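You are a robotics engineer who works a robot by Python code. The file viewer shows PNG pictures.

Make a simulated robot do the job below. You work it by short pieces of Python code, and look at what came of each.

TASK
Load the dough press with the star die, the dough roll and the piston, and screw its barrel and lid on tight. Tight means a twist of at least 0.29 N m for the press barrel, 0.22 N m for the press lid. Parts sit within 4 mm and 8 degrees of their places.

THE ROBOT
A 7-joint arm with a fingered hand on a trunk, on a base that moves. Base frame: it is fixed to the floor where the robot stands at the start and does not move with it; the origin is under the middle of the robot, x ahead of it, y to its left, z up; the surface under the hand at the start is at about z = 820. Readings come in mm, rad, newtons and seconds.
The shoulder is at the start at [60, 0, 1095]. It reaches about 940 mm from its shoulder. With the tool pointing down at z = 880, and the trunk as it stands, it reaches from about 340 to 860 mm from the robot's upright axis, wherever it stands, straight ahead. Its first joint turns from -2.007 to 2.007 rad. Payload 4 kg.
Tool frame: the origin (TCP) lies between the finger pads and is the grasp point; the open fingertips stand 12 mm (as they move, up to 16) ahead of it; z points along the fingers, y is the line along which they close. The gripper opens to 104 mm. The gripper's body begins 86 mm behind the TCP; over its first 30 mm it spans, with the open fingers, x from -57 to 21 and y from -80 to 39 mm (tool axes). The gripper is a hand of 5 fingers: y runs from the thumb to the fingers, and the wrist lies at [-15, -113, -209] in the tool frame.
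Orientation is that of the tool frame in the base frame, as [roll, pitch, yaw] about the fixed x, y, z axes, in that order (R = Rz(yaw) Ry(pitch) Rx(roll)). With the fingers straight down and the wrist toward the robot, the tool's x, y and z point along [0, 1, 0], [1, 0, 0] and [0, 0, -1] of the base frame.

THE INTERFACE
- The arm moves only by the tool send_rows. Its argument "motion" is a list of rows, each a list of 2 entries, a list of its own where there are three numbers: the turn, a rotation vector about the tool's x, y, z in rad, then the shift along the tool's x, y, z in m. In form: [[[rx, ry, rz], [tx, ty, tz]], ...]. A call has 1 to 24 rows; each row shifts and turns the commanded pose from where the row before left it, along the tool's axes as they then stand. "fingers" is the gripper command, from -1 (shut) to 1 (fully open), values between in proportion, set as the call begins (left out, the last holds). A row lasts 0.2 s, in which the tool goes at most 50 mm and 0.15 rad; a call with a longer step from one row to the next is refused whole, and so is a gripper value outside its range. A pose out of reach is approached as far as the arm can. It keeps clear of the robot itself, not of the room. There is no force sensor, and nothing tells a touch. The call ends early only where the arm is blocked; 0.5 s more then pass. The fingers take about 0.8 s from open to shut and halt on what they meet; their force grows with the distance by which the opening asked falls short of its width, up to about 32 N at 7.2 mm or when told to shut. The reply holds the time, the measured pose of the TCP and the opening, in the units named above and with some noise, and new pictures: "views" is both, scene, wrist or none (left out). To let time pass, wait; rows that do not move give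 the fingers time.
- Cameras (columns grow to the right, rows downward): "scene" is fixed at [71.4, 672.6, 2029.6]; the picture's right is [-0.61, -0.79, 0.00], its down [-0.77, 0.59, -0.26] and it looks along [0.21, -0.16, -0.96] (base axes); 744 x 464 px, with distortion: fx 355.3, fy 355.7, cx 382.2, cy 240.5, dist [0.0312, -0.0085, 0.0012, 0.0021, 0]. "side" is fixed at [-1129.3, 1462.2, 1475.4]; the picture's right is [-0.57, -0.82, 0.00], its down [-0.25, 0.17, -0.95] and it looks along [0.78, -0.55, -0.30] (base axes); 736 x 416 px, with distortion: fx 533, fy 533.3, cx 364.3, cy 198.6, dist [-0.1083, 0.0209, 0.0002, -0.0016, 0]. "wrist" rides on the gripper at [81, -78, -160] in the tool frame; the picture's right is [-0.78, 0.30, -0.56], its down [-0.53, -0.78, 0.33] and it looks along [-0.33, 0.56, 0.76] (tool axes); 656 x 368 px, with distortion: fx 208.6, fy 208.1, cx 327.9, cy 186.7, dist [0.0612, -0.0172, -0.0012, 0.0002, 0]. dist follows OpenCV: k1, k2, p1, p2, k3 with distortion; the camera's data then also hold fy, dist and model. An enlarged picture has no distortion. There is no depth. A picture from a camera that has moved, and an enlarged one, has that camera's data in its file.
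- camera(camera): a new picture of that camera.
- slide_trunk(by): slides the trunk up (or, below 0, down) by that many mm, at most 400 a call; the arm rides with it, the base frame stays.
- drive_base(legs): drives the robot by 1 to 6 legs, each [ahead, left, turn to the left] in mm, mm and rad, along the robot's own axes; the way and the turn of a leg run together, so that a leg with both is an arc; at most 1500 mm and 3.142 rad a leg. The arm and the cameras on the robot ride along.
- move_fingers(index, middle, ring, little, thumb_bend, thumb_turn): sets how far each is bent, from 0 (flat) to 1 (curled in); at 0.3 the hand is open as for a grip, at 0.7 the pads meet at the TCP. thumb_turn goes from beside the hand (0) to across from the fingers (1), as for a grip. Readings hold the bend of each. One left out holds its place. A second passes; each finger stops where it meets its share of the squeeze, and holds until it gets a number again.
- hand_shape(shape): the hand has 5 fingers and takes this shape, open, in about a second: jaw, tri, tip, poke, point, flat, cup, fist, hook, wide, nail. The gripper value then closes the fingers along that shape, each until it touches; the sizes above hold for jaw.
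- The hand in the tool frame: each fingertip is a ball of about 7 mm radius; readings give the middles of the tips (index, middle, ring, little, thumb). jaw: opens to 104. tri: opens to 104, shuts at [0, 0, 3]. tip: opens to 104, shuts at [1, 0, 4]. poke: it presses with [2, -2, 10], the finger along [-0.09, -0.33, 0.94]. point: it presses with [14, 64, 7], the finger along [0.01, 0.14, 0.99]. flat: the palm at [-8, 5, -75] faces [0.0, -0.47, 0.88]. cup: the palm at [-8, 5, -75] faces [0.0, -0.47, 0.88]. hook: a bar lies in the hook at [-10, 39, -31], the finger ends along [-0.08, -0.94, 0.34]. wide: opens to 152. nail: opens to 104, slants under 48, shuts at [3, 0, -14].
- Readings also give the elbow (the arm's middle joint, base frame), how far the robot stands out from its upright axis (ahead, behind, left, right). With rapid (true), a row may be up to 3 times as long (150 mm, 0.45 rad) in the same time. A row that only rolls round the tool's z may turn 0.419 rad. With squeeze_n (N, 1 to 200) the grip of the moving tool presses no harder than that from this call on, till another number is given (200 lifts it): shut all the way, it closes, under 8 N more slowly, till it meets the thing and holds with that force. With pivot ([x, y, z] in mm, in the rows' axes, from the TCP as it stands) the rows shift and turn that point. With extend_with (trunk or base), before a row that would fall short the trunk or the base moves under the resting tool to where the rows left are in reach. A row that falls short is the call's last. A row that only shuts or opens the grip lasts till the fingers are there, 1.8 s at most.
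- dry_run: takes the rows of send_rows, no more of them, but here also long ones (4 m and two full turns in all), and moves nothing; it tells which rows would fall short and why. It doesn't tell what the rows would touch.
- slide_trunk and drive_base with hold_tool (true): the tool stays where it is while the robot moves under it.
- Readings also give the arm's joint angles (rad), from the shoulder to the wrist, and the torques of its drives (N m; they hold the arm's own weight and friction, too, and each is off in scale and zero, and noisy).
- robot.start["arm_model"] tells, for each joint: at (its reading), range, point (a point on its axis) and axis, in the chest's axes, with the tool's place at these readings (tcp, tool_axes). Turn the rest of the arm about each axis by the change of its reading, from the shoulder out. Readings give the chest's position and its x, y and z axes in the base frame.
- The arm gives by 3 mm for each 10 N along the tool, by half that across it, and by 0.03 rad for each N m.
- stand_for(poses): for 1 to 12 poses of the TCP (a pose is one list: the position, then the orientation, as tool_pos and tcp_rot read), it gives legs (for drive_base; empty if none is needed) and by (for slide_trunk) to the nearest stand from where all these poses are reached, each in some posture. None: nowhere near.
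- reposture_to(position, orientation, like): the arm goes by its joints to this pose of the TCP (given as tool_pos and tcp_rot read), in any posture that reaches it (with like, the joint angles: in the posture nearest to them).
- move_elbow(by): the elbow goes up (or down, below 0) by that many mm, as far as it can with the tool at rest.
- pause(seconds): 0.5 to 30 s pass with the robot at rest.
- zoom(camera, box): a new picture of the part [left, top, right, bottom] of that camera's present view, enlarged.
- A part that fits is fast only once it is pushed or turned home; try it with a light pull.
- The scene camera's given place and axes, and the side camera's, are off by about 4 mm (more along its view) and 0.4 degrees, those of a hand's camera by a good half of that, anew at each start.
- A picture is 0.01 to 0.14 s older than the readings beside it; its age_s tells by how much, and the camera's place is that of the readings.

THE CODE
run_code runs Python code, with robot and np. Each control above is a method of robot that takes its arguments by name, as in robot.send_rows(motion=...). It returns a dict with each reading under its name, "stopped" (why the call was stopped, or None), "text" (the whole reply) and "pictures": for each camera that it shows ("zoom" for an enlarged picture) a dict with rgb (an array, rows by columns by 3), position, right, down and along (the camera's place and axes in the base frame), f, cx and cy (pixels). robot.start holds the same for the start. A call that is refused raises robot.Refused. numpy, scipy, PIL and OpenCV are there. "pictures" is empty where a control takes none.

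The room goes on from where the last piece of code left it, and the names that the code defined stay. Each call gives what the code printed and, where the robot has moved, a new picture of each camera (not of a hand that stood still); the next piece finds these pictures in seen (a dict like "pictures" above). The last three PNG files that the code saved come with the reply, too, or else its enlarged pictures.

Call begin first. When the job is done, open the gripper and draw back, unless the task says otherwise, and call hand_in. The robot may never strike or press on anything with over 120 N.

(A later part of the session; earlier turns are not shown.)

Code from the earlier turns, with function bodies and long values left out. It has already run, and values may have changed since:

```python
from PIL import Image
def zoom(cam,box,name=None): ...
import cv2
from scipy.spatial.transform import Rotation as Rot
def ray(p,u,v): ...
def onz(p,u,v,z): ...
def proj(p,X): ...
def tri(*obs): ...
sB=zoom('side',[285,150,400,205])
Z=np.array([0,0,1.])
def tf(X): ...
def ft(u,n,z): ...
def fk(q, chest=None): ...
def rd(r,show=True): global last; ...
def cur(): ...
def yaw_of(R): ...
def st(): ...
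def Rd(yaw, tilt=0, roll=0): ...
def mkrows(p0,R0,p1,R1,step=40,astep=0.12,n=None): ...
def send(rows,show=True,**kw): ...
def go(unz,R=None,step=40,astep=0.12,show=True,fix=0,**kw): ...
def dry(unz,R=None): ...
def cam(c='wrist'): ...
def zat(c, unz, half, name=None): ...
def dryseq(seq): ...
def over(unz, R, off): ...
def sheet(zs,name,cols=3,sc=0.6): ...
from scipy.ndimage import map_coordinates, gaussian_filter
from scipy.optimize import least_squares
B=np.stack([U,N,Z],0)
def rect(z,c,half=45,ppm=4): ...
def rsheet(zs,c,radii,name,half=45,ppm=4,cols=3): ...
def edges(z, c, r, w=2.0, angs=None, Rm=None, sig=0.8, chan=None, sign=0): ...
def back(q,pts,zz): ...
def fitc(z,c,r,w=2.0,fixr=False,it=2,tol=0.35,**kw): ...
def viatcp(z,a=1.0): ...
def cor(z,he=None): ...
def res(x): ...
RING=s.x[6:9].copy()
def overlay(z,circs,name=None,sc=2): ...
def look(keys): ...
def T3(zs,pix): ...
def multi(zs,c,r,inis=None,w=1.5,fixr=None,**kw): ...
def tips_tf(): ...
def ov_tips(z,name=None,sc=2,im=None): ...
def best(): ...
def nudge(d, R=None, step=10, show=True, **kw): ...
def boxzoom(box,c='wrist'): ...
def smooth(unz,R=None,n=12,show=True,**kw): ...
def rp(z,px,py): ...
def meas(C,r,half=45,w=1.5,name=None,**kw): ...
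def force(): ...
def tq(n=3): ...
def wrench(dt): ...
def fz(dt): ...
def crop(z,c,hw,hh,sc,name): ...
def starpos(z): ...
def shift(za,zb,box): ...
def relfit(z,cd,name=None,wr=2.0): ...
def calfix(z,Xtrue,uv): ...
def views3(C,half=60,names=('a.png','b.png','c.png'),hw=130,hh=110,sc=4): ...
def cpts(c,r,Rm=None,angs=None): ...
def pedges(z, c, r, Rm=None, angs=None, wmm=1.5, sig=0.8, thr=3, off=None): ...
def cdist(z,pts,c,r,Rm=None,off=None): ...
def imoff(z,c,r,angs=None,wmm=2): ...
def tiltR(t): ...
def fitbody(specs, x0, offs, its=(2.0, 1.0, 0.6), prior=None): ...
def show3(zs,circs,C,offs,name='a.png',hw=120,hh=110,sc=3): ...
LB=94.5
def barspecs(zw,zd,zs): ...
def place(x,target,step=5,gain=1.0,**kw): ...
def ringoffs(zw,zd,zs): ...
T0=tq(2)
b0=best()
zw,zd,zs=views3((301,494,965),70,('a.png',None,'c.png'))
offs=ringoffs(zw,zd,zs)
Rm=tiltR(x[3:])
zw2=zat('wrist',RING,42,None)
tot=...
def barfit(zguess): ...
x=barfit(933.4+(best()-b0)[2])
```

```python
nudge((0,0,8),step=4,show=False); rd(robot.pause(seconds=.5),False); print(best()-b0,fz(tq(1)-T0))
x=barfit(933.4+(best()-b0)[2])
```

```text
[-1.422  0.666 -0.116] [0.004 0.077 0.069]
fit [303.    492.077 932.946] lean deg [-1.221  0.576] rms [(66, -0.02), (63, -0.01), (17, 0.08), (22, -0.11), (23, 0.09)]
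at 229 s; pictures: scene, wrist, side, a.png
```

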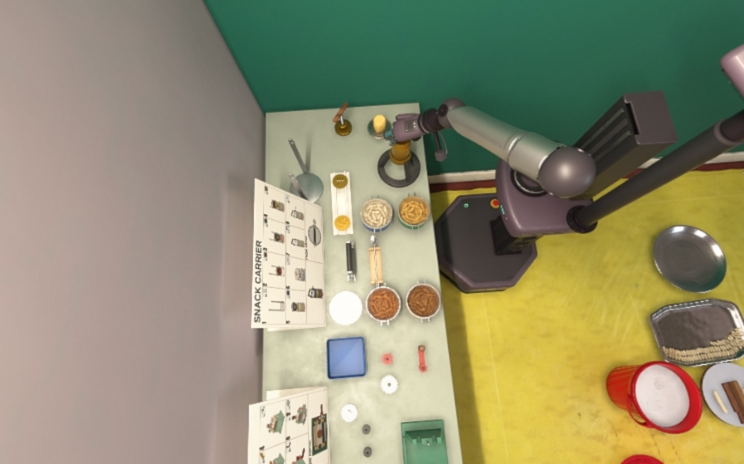

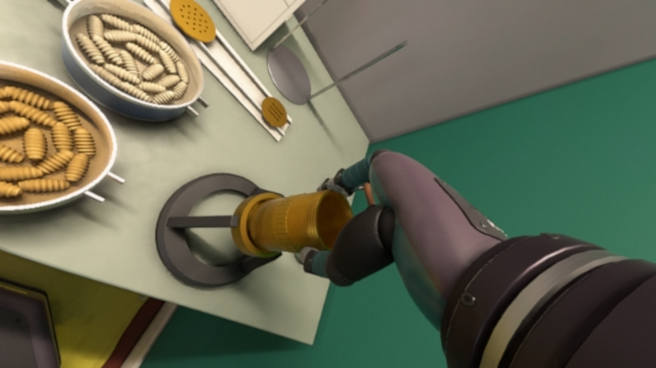

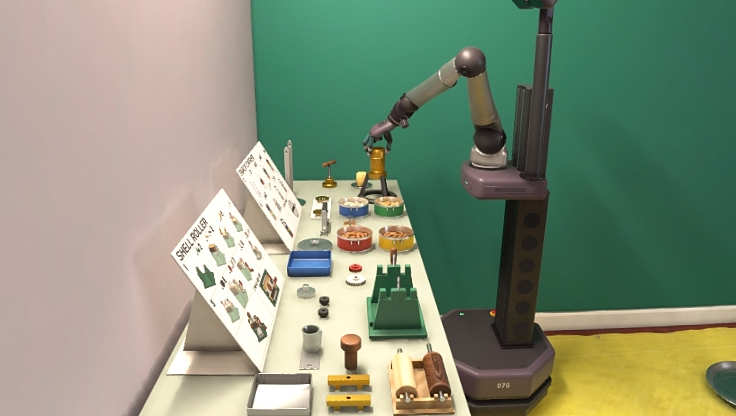

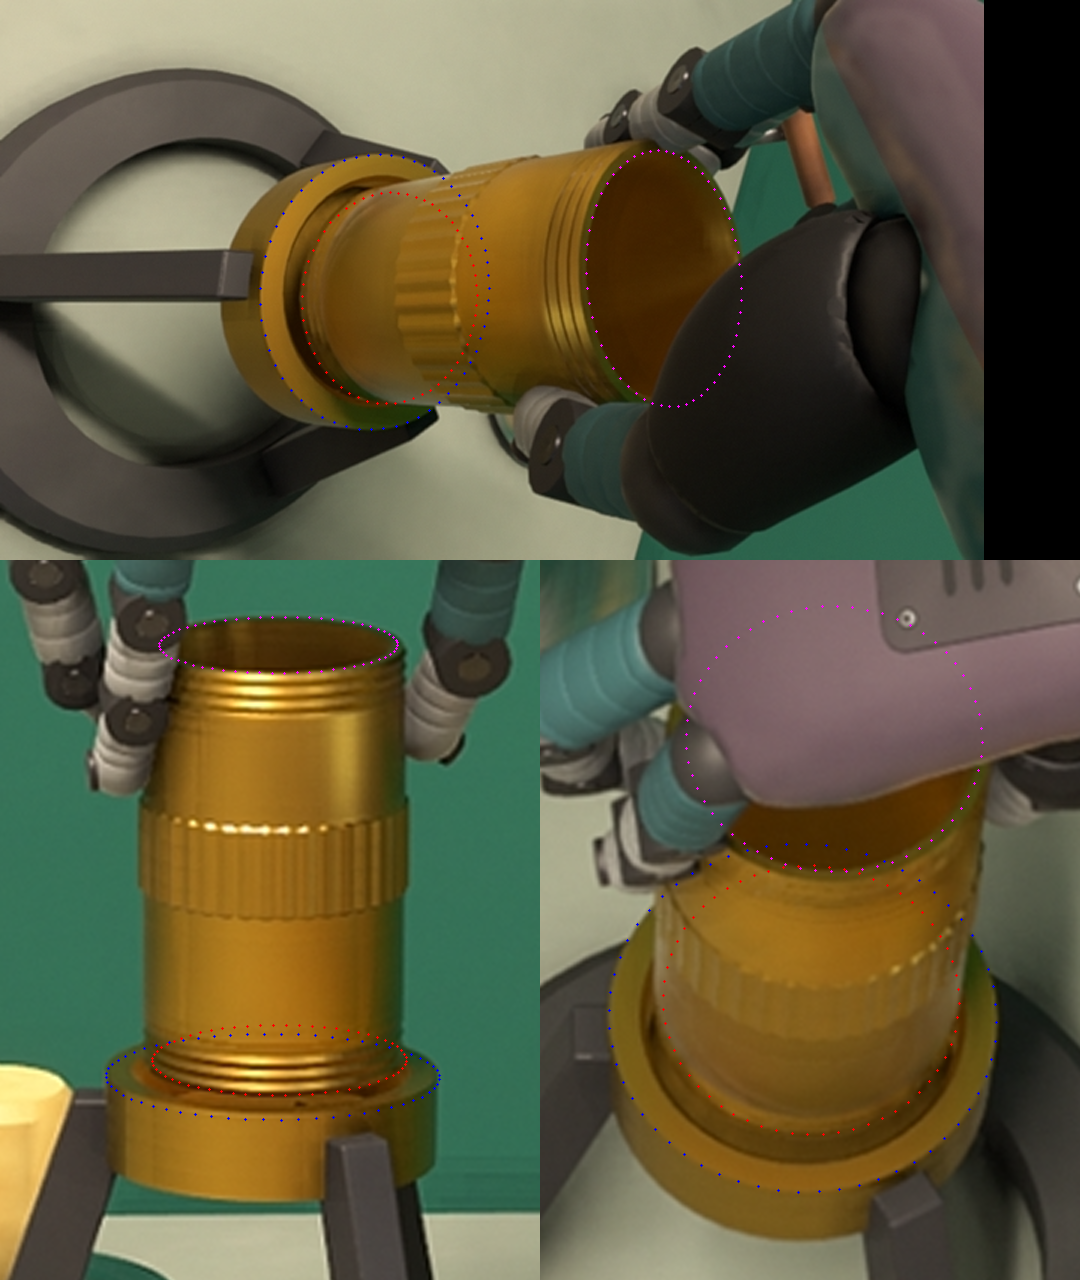

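```python
def rays(q,pts):
    x=(pts[:,0]-q['cx'])/q['f']; y=(pts[:,1]-q['cy'])/q.get('fy',q['f'])
    d=x[:,None]*q['right']+y[:,None]*q['down']+q['along']; return tf(q['position']),d@B.T
def sedges(z,c,a,r,hs,side,wmm=1.5,off=None,thr=3,sig=.8):
    q=cor(z); C=tf(q['position']); out=[]; im=z['rgb'].astype(float); G=[gaussian_filter(im[...,k],sig) for k in range(3)]
    A=np.array(c)[None]+np.array(hs,float)[:,None]*a; v=C-A; v=v-(v@a)[:,None]*a; D=np.linalg.norm(v,axis=1)[:,None]; e1=v/D; e2=np.cross(a,e1)
    m=e1*r/D+side*e2*np.sqrt(1-(r/D)**2); s=np.arange(-wmm,wmm+.001,.05)
    P=A[:,None]+m[:,None]*(r+s)[None,:,None]; uv=proj(q,P.reshape(-1,3)@B).reshape(len(A),len(s),2)
    if off is not None: uv=uv+off
    pr=np.stack([map_coordinates(g,[uv[...,1],uv[...,0]],order=3,mode='nearest') for g in G],-1)
    g=np.linalg.norm(np.gradient(pr,axis=1)/.05,axis=-1); i=g.argmax(1); k=np.arange(len(A))
    ok=(i>1)&(i<len(s)-2)&(g[k,i]>thr*2)
    return uv[k,i][ok]
def sdist(z,pts,c,a,r,off=None):
    o,d=rays(cor(z),pts-(0 if off is None else off)); n=np.cross(d,a); n/=np.linalg.norm(n,axis=1)[:,None]
    return np.abs(n@(o-np.array(c)))-r
def fitbody2(cs,ss,x0,offs,its=(1.5,.9,.6),prior=None,verbose=True,ws=1.0):
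    x=np.array(x0,float)
    for w in its:
        Rm=tiltR(x[3:]); E=[pedges(z,x[:3]+Rm[:,2]*h,r,Rm,a,w,off=offs.get(z['cam'])) for z,h,r,a in cs]
        S=[sedges(z,x[:3],Rm[:,2],r,hs,sd,w,off=offs.get(z['cam'])) for z,hs,r,sd in ss]
        def f(x,split=False):
            Rm=tiltR(x[3:]); o=[cdist(z,p,x[:3]+Rm[:,2]*h,r,Rm,offs.get(z['cam'])) if len(p) else np.zeros(0) for (z,h,r,a),p in zip(cs,E)]
            o+=[ws*sdist(z,p,x[:3],Rm[:,2],r,offs.get(z['cam'])) if len(p) else np.zeros(0) for (z,hs,r,sd),p in zip(ss,S)]
            if split: return o
            if prior is not None: o.append((x-np.array(x0))*prior)
            return np.concatenate(o)
        x=least_squares(f,x,loss='cauchy',f_scale=.25,x_scale=[1,1,1,.01,.01]).x
    if verbose: print('fit',x[:3],'lean',np.degrees(x[3:]),[(len(o),round(float(np.median(o)),2)) if len(o) else None for o in f(x,True)])
    return x
def ringoff2(z,angs):
    off=np.zeros(2)
    for w in (2,.8):
        p=pedges(z,RING,37.05,None,angs,w,off=off); S=[sedges(z,RING,Z,37.05,np.arange(-3,-19,-.7),sd,w,off=off) for sd in (1,-1)]
        pb=pedges(z,RING-[0,0,HR],37.05,None,{'side':np.arange(110,200,3),'scene':np.arange(120,200,3),'wrist':np.arange(0,360,3)}[z['cam']],w,off=off) if z['cam']!='wrist' else np.zeros((0,2))
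        f=lambda o:np.concatenate([cdist(z,p,RING,37.05,None,o)]+[sdist(z,s_,RING,Z,37.05,o) for s_ in S if len(s_)]+([cdist(z,pb,RING-[0,0,HR],37.05,None,o)] if len(pb) else []))
        off=least_squares(f,off,loss='cauchy',f_scale=.2).x
    return off
HR=20.5
def barfit(x0,name='a.png',zz=None):
    global zw,zd,zs
    zw,zd,zs=views3((301,494,965),70,(None,None,None)) if zz is None else zz
    offs={'wrist':ringoff2(zw,np.arange(120,320,3)),'side':ringoff2(zd,np.arange(90,270,3)),'scene':ringoff2(zs,np.arange(70,290,3))}; print(offs)
    sp=barspecs(zw,zd,zs); lo=np.arange(13,40,1.); hi=np.arange(66,82,1.)
    ss=[(z_,lo,29.0,sd) for z_ in (zw,zd,zs) for sd in (1,-1)]+[(zd,np.arange(43,60,1.),29.8,sd) for sd in (1,-1)]
    x=fitbody2(sp[:3]+([sp[3],sp[5]] if x0[2]>928.5 else []),ss,x0,offs); Rm=tiltR(x[3:])
    show3((zw,zd,zs),[(RING,37.05,None),(x[:3],28.2,Rm),(x[:3]+Rm[:,2]*LB,26.1,Rm),(RING-[0,0,HR],37.05,None)],(301,494,965),offs,name,hw=90,hh=120); return x
x=barfit([302,493.5,933,-.01,0])
```

```text
{'wrist': array([-1.449, -1.194]), 'side': array([ 0.313, -2.349]), 'scene': array([-0.133, -0.102])}
fit [302.498 493.209 931.499] lean [-0.372  0.516] [(73, -0.08), (51, -0.07), (35, 0.01), (31, -0.26), (8, -0.07), (21, 0.16), (25, -0.05), (11, -0.52), (26, 0.06), (21, 0.2), (23, 0.15), (17, -0.27), (17, 0.42)]
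at 229 s; pictures: a.png
```

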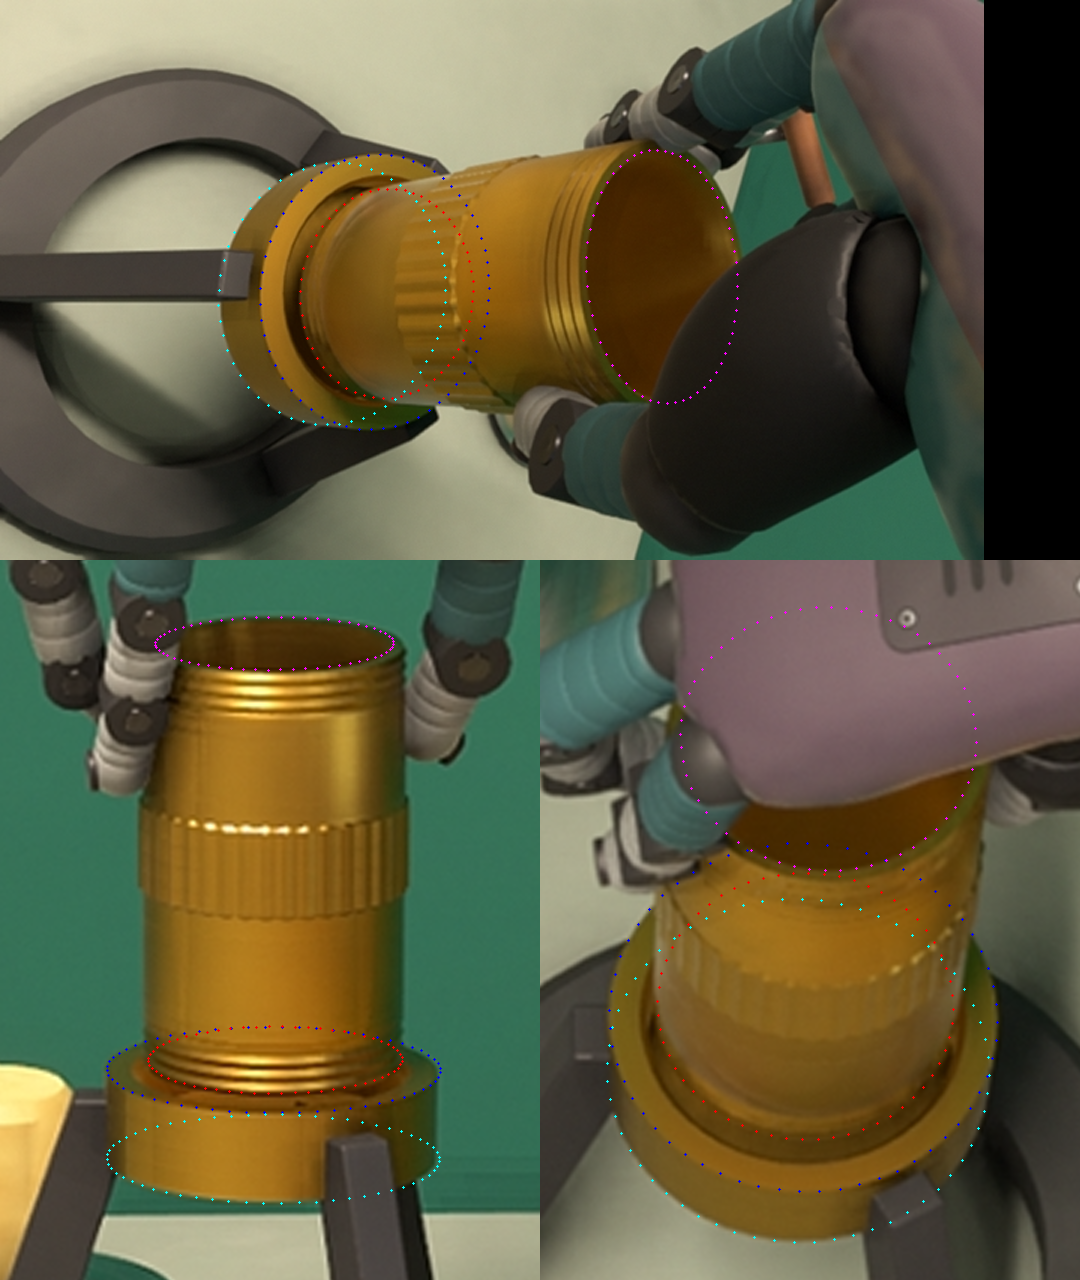

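```python
def ringoff2(z,angs):
    off=np.zeros(2)
    for w in (2,.8):
        p=pedges(z,RING,37.05,None,angs,w,off=off); S=[sedges(z,RING,Z,37.05,np.arange(-3,-16,-.7),sd,w,off=off) for sd in (1,-1)]
        f=lambda o:np.concatenate([cdist(z,p,RING,37.05,None,o)]+[sdist(z,s_,RING,Z,37.05,o) for s_ in S if len(s_)]+([[o[1]*3]] if z['cam']=='side' else []))
        off=least_squares(f,off,loss='cauchy',f_scale=.2).x
    return off
HR=18.5
x=barfit([302,493.5,933,-.01,0],zz=(zw,zd,zs))
place(np.r_[x[:3],x[3]*.7,0],np.r_[RING[:2],931.5],show=False); rd(robot.pause(seconds=.5),False)
x=barfit([*RING[:2],931.5,0,0]); b1=best()
```

```text
{'wrist': array([-1.439, -1.189]), 'side': array([ 0.123, -2.178]), 'scene': array([-0.216,  0.08 ])}
fit [302.453 493.159 931.601] lean [-0.359  0.513] [(74, -0.12), (52, -0.13), (35, 0.06), (32, -0.25), (9, -0.04), (21, 0.12), (25, -0.05), (23, -0.5), (27, -0.05), (22, 0.17), (22, 0.15), (17, -0.2), (17, 0.35)]
{'wrist': array([-0.485, -0.516]), 'side': array([ 0.149, -2.195]), 'scene': array([-0.204,  0.09 ])}
fit [302.361 493.849 931.283] lean [-0.488  0.515] [(73, -0.1), (50, -0.06), (35, 0.0), (30, -0.21), (8, 0.05), (22, 0.23), (24, -0.05), (24, -0.43), (27, -0.02), (23, 0.19), (22, 0.19), (17, -0.14), (17, 0.24)]
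at 230 s; pictures: scene, wrist, side, a.png
```

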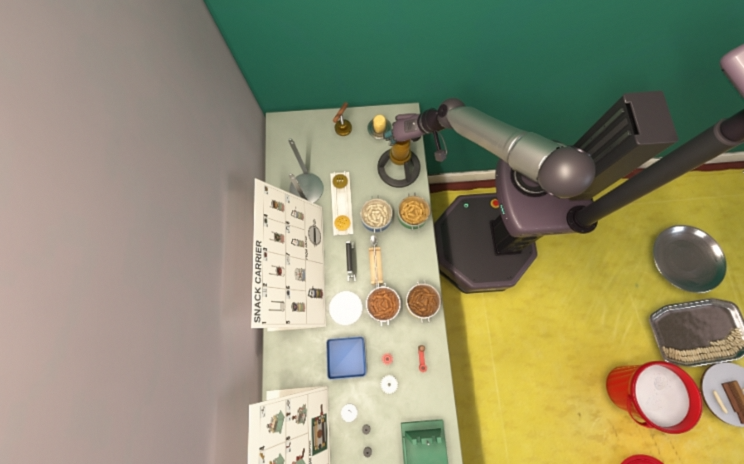

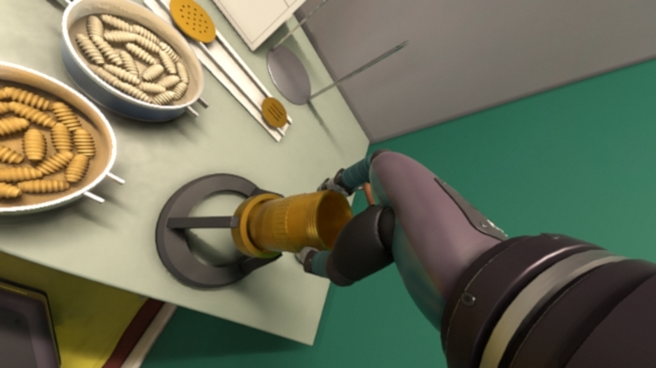

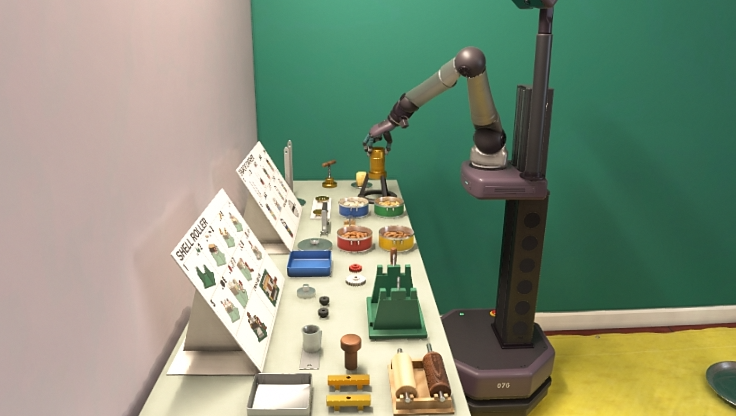

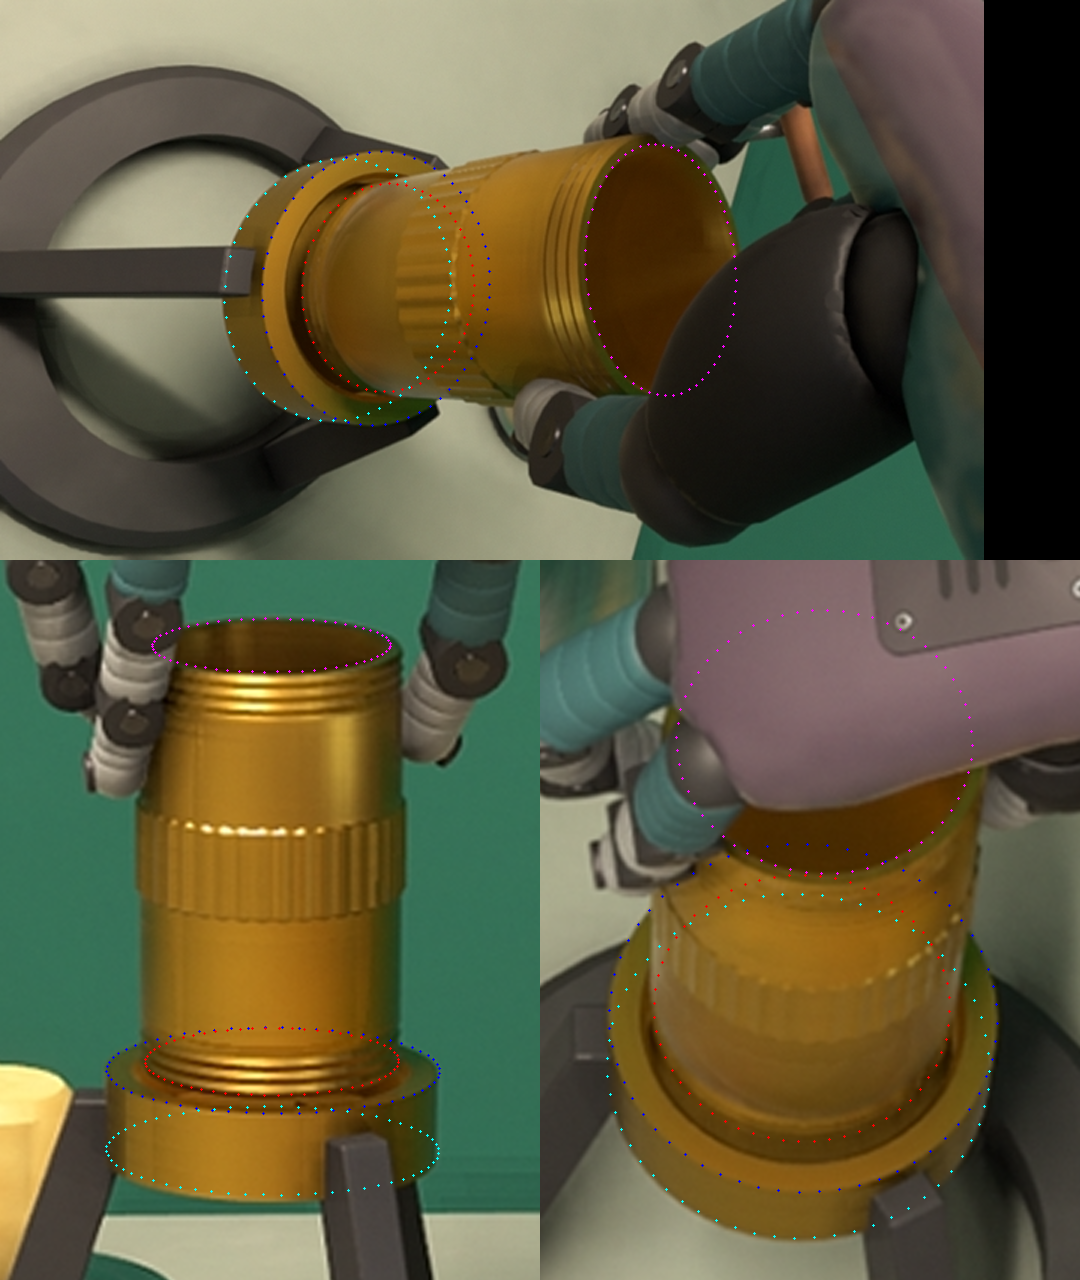

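```python
off=np.zeros(2)
for w in (1.5,.7):
    p=pedges(sB,RING,37.05,None,np.r_[-80:80:2],w,off=off); S=[sedges(sB,RING,Z,37.05,np.arange(-3,-16,-.7),sd,w,off=off) for sd in (1,-1)]
    f=lambda o:np.concatenate([cdist(sB,p,RING,37.05,None,o)]+[sdist(sB,s_,RING,Z,37.05,o) for s_ in S if len(s_)])
    off=least_squares(f,off,loss='cauchy',f_scale=.2).x
print(off,sB['f'],zd['f'])
calfix(sB,RING,proj(cor(sB),RING@B)[0]+off)
im=overlay(sB,[(RING,37.05),(RING,31),(RING-[0,0,19.5],37.05)],sc=6); Image.fromarray(im[850:1400,3100:4000]).save('b.png')
def barfit(x0,name='a.png',zz=None):
    global zw,zd,zs
    zw,zd,zs=views3((301,494,965),70,(None,None,None)) if zz is None else zz
    offs={'wrist':ringoff2(zw,np.arange(120,320,3)),'scene':np.array([-.2,.05])}; print(offs)
    sp=barspecs(zw,zd,zs); lo=np.arange(13,40,1.); hi=np.arange(66,82,1.)
    ss=[(z_,lo,29.0,sd) for z_ in (zw,zd,zs) for sd in (1,-1)]+[(zd,np.arange(43,60,1.),29.8,sd) for sd in (1,-1)]
    x=fitbody2(sp[:3]+([sp[3],sp[5]] if x0[2]>928.5 else []),ss,x0,offs); Rm=tiltR(x[3:])
    show3((zw,zd,zs),[(RING,37.05,None),(x[:3],28.2,Rm),(x[:3]+Rm[:,2]*LB,26.1,Rm)],(301,494,965),offs,name,hw=90,hh=120); return x
x=barfit([301.8,493.8,932.5,-.005,0],zz=(zw,zd,zs))
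```

```text
[0.61  0.431] 3402.6 3178.6
{'wrist': array([-0.485, -0.516]), 'scene': array([-0.2 ,  0.05])}
fit [303.136 493.963 933.005] lean [-1.474  0.825] [(42, 0.04), (70, -0.0), (34, 0.02), (30, 0.02), (27, 0.03), (19, 0.19), (24, 0.08), (20, -0.43), (27, -0.01), (16, 0.47), (24, -0.04), (17, -0.08), (17, 0.14)]
at 230 s; pictures: b.png, a.png
```

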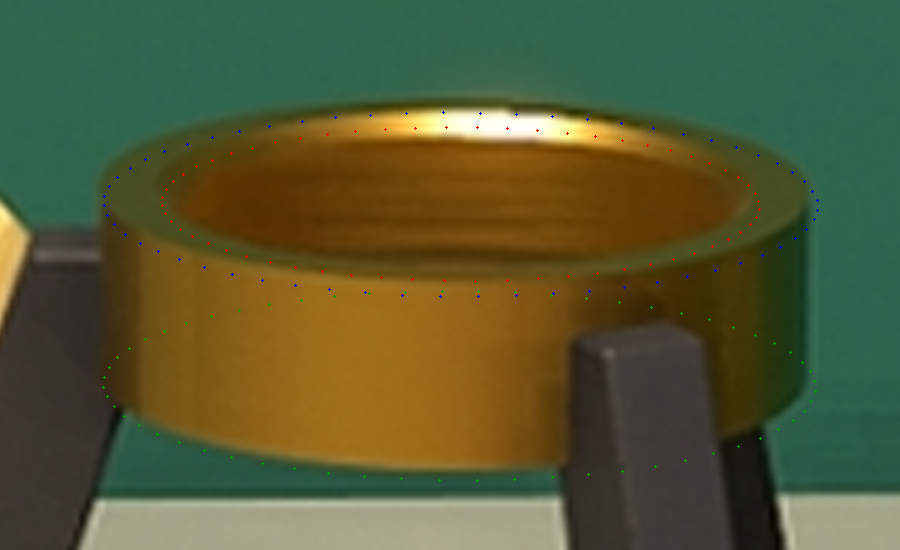

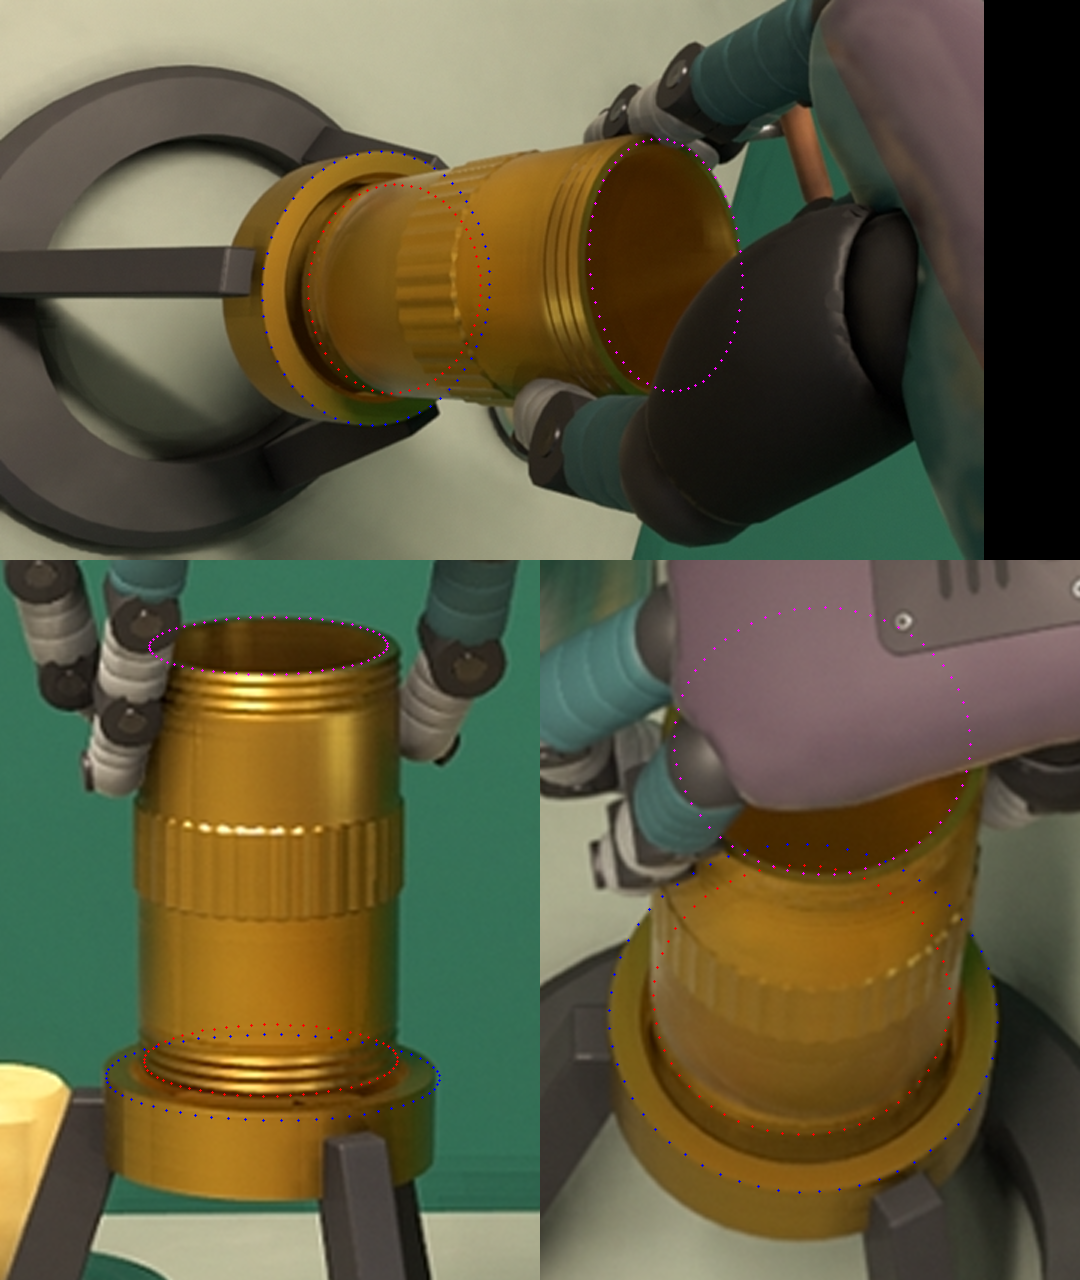

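```python
calfix(sB,RING,proj(cor(sB),RING@B)[0]+[-1.0,-2.7])
im=overlay(sB,[(RING,37.05),(RING,31),(RING-[0,0,20],37.05)],sc=6); Image.fromarray(im[850:1400,3100:4000]).save('b.png')
x=barfit([302.2,493.8,931.3,-.008,0.005],zz=(zw,zd,zs))
```

```text
{'wrist': array([-0.485, -0.516]), 'scene': array([-0.2 ,  0.05])}
fit [302.261 493.692 931.53 ] lean [-0.537  0.507] [(73, -0.08), (52, -0.13), (36, -0.01), (32, -0.21), (6, -0.04), (25, 0.12), (24, -0.01), (27, -0.29), (27, -0.16), (23, 0.03), (21, 0.32), (17, 0.0), (17, 0.1)]
at 230 s; pictures: b.png, a.png
```

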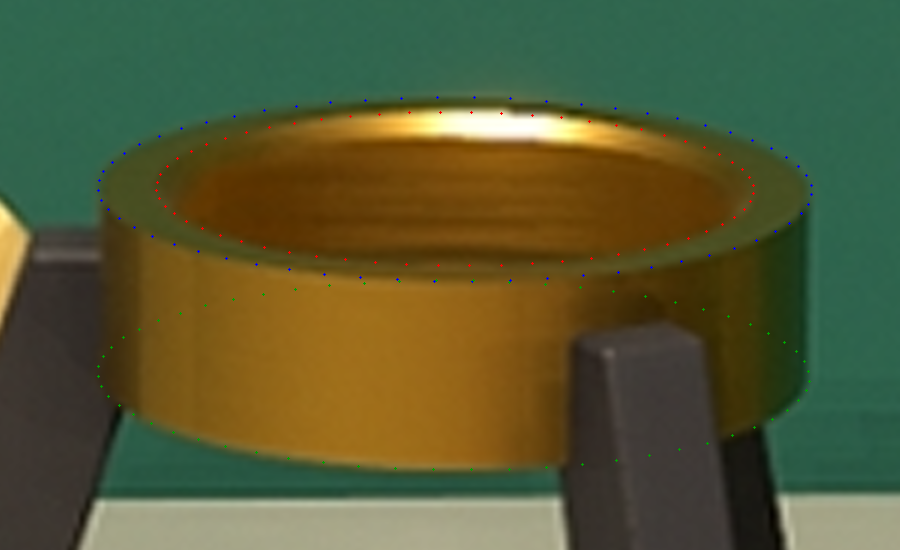

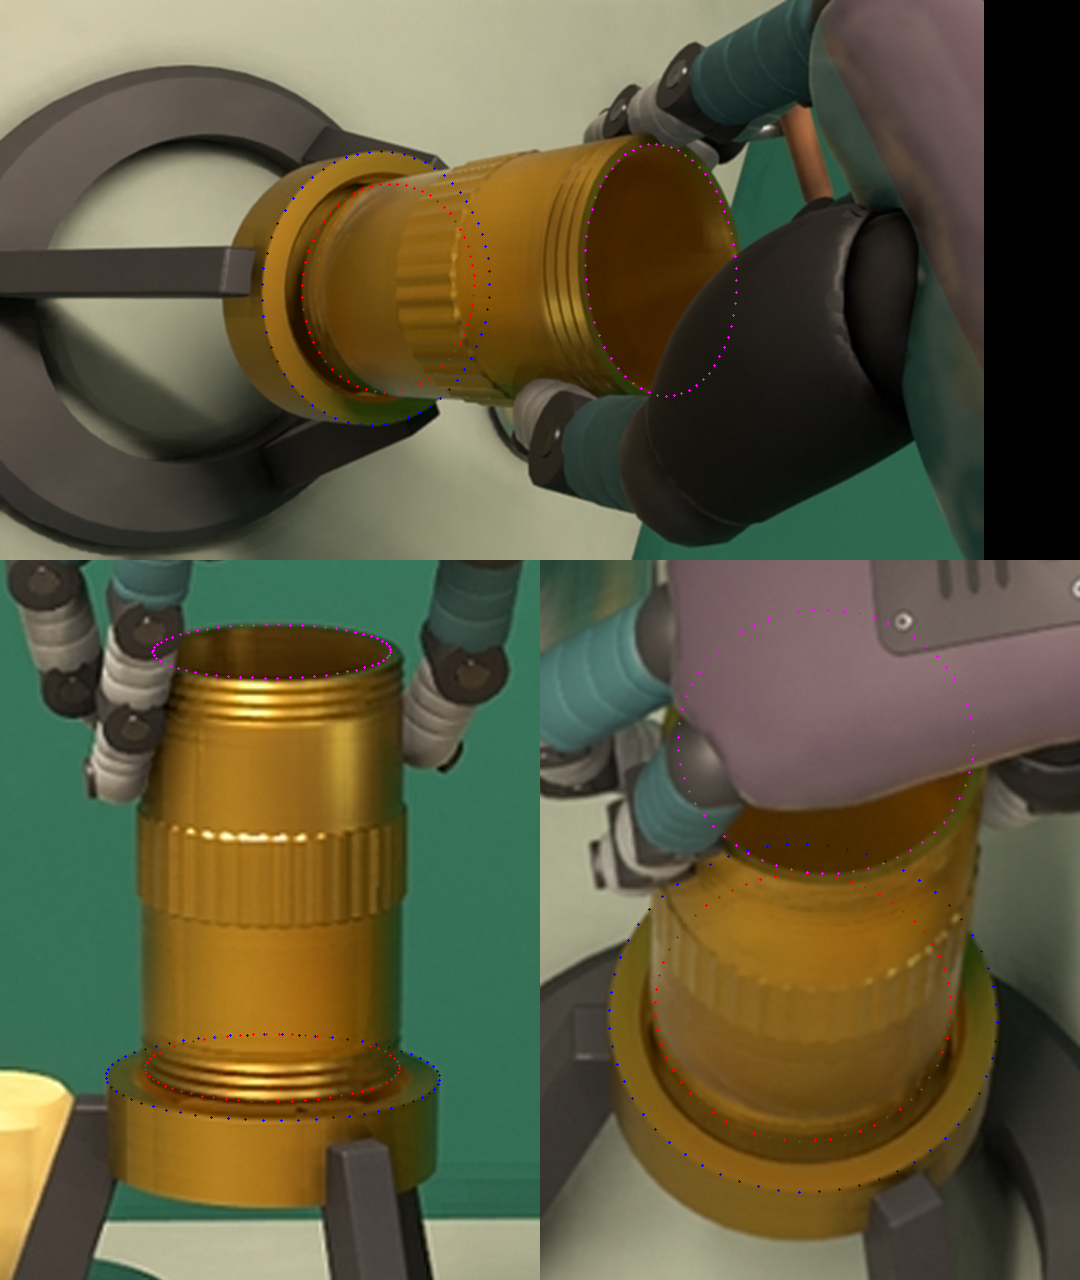

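```python
nudge((-1.3,0,0),show=False); rd(robot.pause(seconds=.5),False)
x=barfit([301.6,493.7,931.3,-.008,0.005]); b1=best(); T0=tq(1); zb0=x[2]
tot=0
for i in range(9):
    nudge((0,0,-2.0),show=False); tot+=2; F=fz(tq(1)-T0); print(tot,best()-b1,F)
    if F[2]>6: break
x=barfit([301.4,493.6,zb0+(best()-b1)[2],-.005,0.005])
```

```text
{'wrist': array([-0.582, -1.665]), 'scene': array([-0.2 ,  0.05])}
fit [301.1   493.304 932.204] lean [-0.77   0.549] [(72, -0.1), (52, -0.14), (37, 0.11), (29, -0.15), (23, -0.13), (25, 0.12), (25, -0.05), (27, -0.4), (27, -0.2), (25, -0.03), (14, 0.33), (17, -0.06), (17, 0.1)]
2 [ 0.422  0.536 -2.508] [ 1.219  1.674 -2.335]
4 [ 0.644 -0.974 -2.669] [1.921 2.03  0.167]
6 [ 0.725 -0.436 -3.627] [ 1.572 -0.413  6.058]
{'wrist': array([1.529, 0.408]), 'scene': array([-0.2 ,  0.05])}
fit [302.521 493.142 928.199] lean [-0.913  0.528] [(68, 0.04), (73, -0.05), (35, -0.08), (16, 0.35), (35, 0.01), (26, -0.31), (2, -0.15), (27, -0.15), (27, -0.29), (16, 0.43), (24, 0.06), (17, 0.12), (17, 0.08)]
at 235 s; pictures: scene, wrist, side, a.png
```

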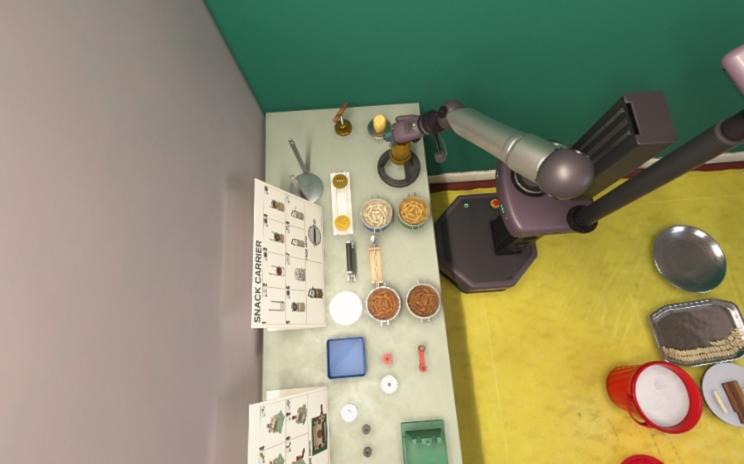

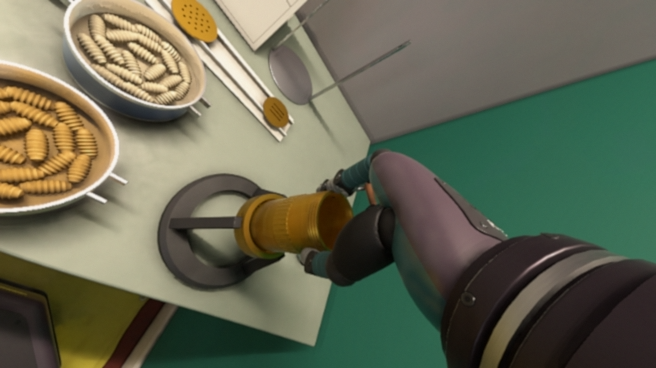

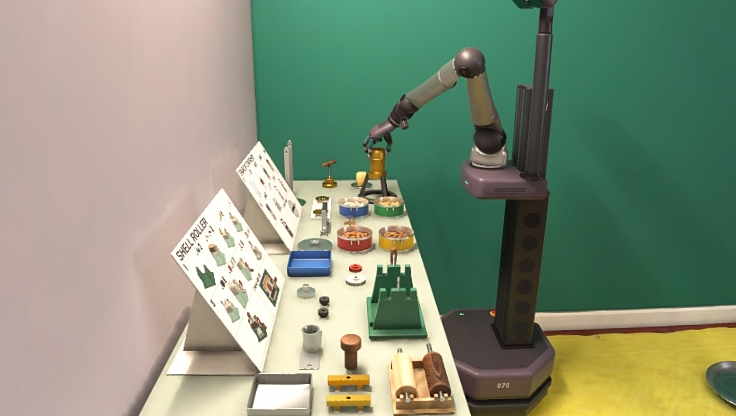

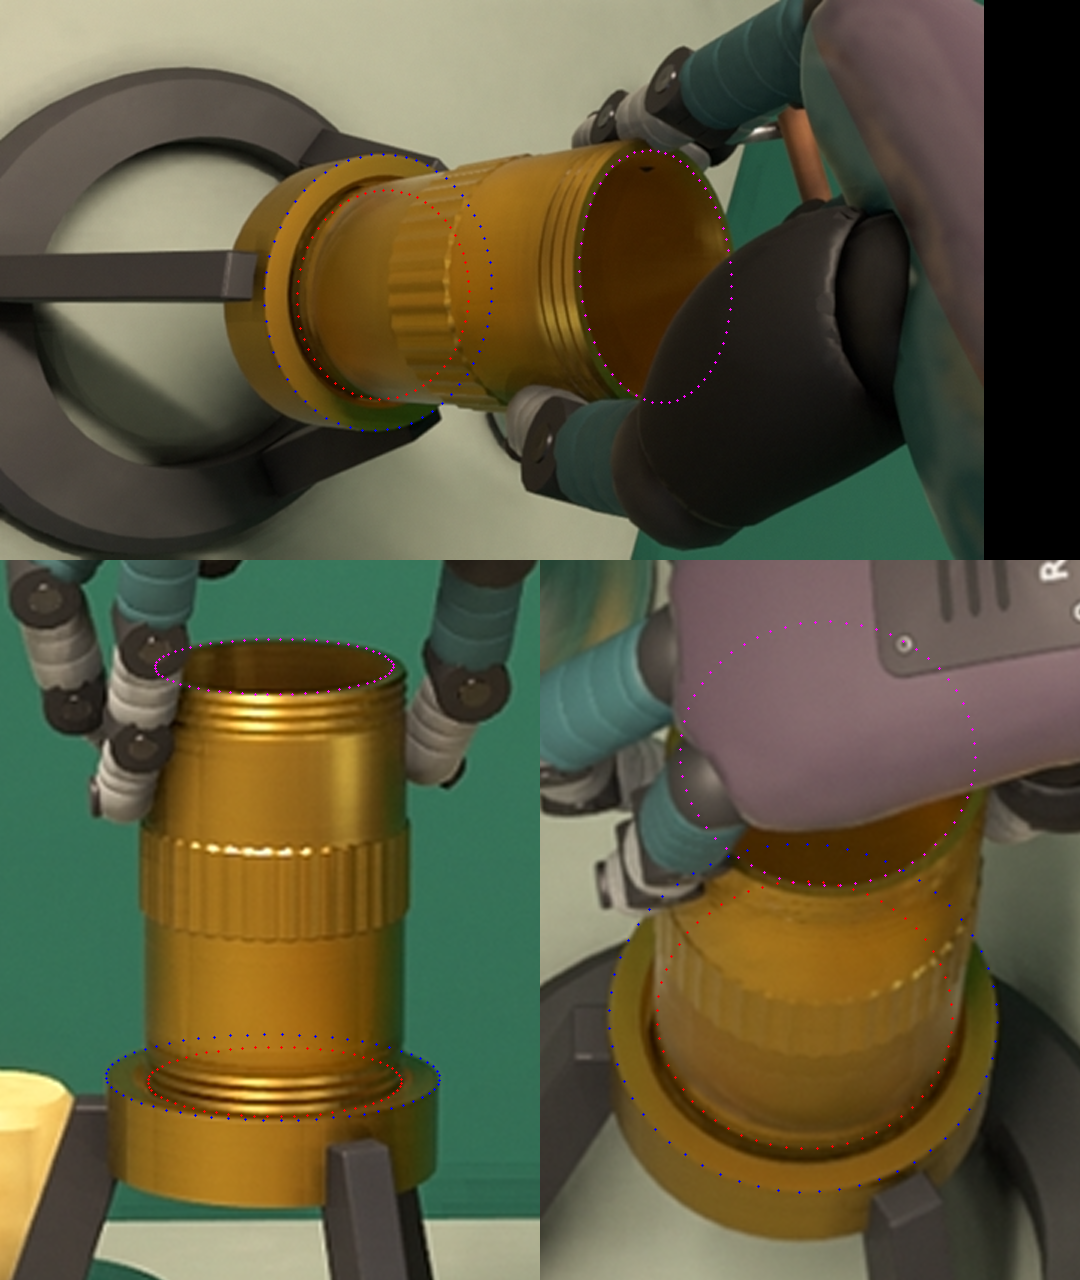

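```python
for d in [(-1.5,0.5,0),(-1.5,0.3,0),(0,0,-1.5)]:
    nudge(d,show=False); F=fz(tq(1)-T0); print(d,best()-b1,F)
x=barfit([301.6,493.6,zb0+(best()-b1)[2],-.015,0.005])
```

```text
(-1.5, 0.5, 0) [-0.088 -0.609 -4.846] [ 2.166 -0.653  6.873]
(-1.5, 0.3, 0) [-0.931  0.735 -4.243] [ 2.632 -0.691  6.645]
(0, 0, -1.5) [-0.894  1.14  -4.564] [ 3.726 -0.289  7.528]
{'wrist': array([ 0.928, -0.11 ]), 'scene': array([-0.2 ,  0.05])}
fit [300.942 493.597 928.709] lean [-1.118  0.862] [(63, -0.04), (53, -0.05), (36, 0.08), (25, 0.06), (24, 0.06), (27, -0.2), (27, -0.25), (23, 0.17), (20, 0.13), (17, 0.05), (17, 0.1)]
at 238 s; pictures: scene, wrist, side, a.png
```

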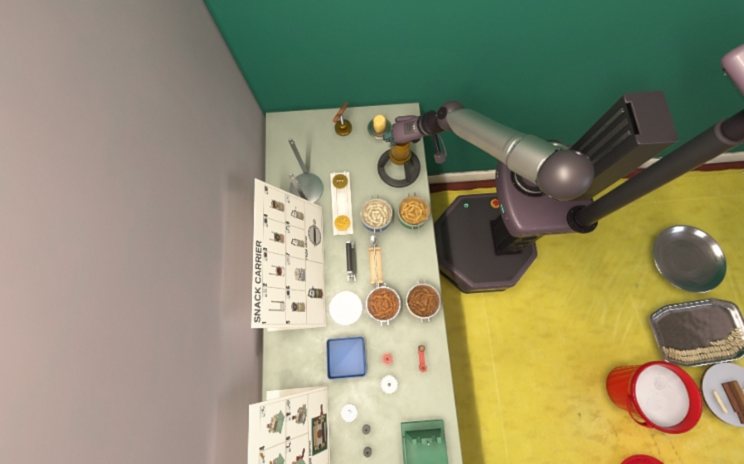

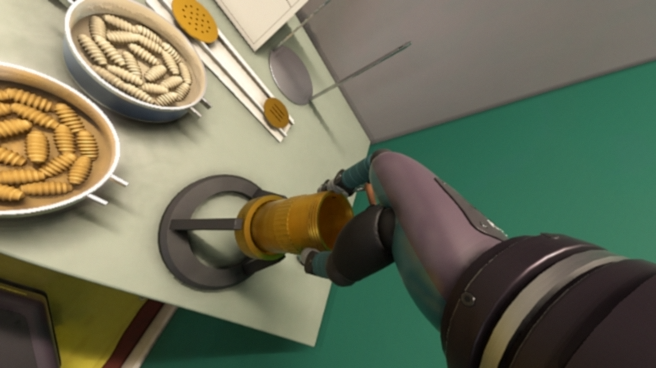

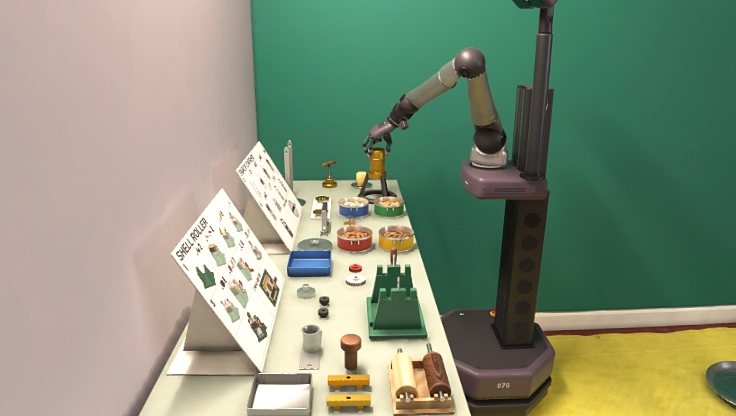

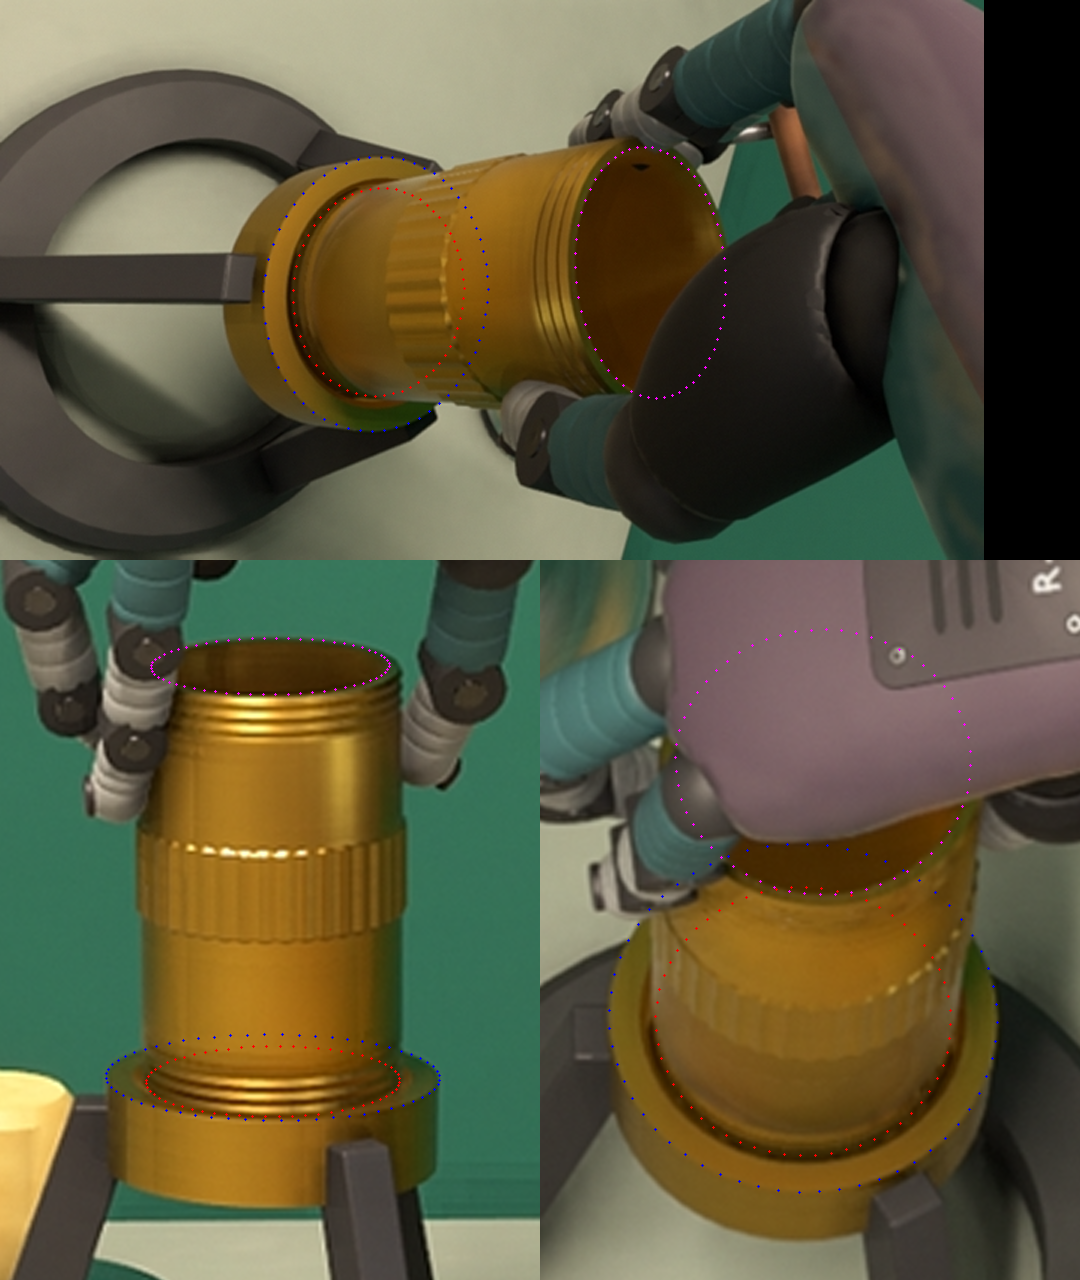

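```python
def screwrows(deg,dz,c=None,astep=0.09,p0=None):
    _,R0=cur(); p0=best()@B if p0 is None else p0; c=np.r_[(RING if c is None else c)[:2],0]@B
    n=max(1,int(np.ceil(abs(np.radians(deg))/astep))); rows=[]; P=[];Rs=[]
    for i in range(n+1):
        M=Rot.from_rotvec(Z*np.radians(deg)*i/n).as_matrix(); P.append(c+M@(p0-c)+Z*dz*i/n); Rs.append(M@R0)
    for i in range(n): rows.append([Rot.from_matrix(Rs[i].T@Rs[i+1]).as_rotvec().tolist(),(Rs[i].T@(P[i+1]-P[i])/1000).tolist()])
    return rows
print(robot.dry_run(motion=screwrows(-150,0,astep=.15))['text'][:250])
nudge((1.3,-0.6,0.5),show=False); print(best()-b1,fz(tq(1)-T0))
zs_before=zat('scene',(301,494,850),60)
send(screwrows(-45,0)); rd(robot.pause(seconds=.5),False); print(best()-b1)
def topfit(x0,name='a.png',h=None):
    global zw,zd,zs
    zw,zd,zs=views3((301,494,965),70,(None,None,None))
    offs={'scene':np.array([-.2,.05])}
    lo=np.arange(16,40,1.); ss=[(z_,lo,29.0,sd) for z_ in (zd,zs) for sd in (1,-1)]+[(zd,np.arange(43,60,1.),29.8,sd) for sd in (1,-1)]
    x=fitbody2([(zd,LB,26.1,np.arange(0,360,3)),(zs,LB,26.1,np.arange(0,360,3))],ss,x0,offs,its=(2.5,1,.6),prior=np.array([1,0,0,0,0.])); Rm=tiltR(x[3:])
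    show3((zw,zd,zs),[(RING,37.05,None),(x[:3]+Rm[:,2]*LB,26.1,Rm)],(301,494,965),offs,name,hw=90,hh=120); return x
x=topfit([301.3,493.6,zb0+(best()-b1)[2],0,0])
```

```text
every row is in reach
fingertips at the last pose, as now bent (base frame): [[527.0, 211.0, 993.0], [513.0, 214.0, 1002.0], [523.0, 253.0, 1073.0], [514.0, 255.0, 1082.0], [525.0, 279.0, 1001.0]]
[ 0.262  0.585 -4.304] [3.99  0.788 5.556]
t 241.4 tcp(u,n,z) [ 297.035  492.434 1006.5  ] yaw,tilt [-44.94  18.74] gap 59.2 stopped None
   q [-0.988, 1.225, -1.721, 2.002, 1.066, 0.855, -0.314] elbow [-121.  271. 1212.] chest [ 153.   29. 1096.]
[-2.143  2.562 -4.392]
fit [299.777 494.123 928.433] lean [-0.855 -0.342] [(87, 0.02), (18, 0.04), (24, -0.09), (13, -0.56), (7, 0.12), (20, 0.15), (17, 0.02), (17, 0.02)]
at 242 s; pictures: scene, wrist, side, a.png
```

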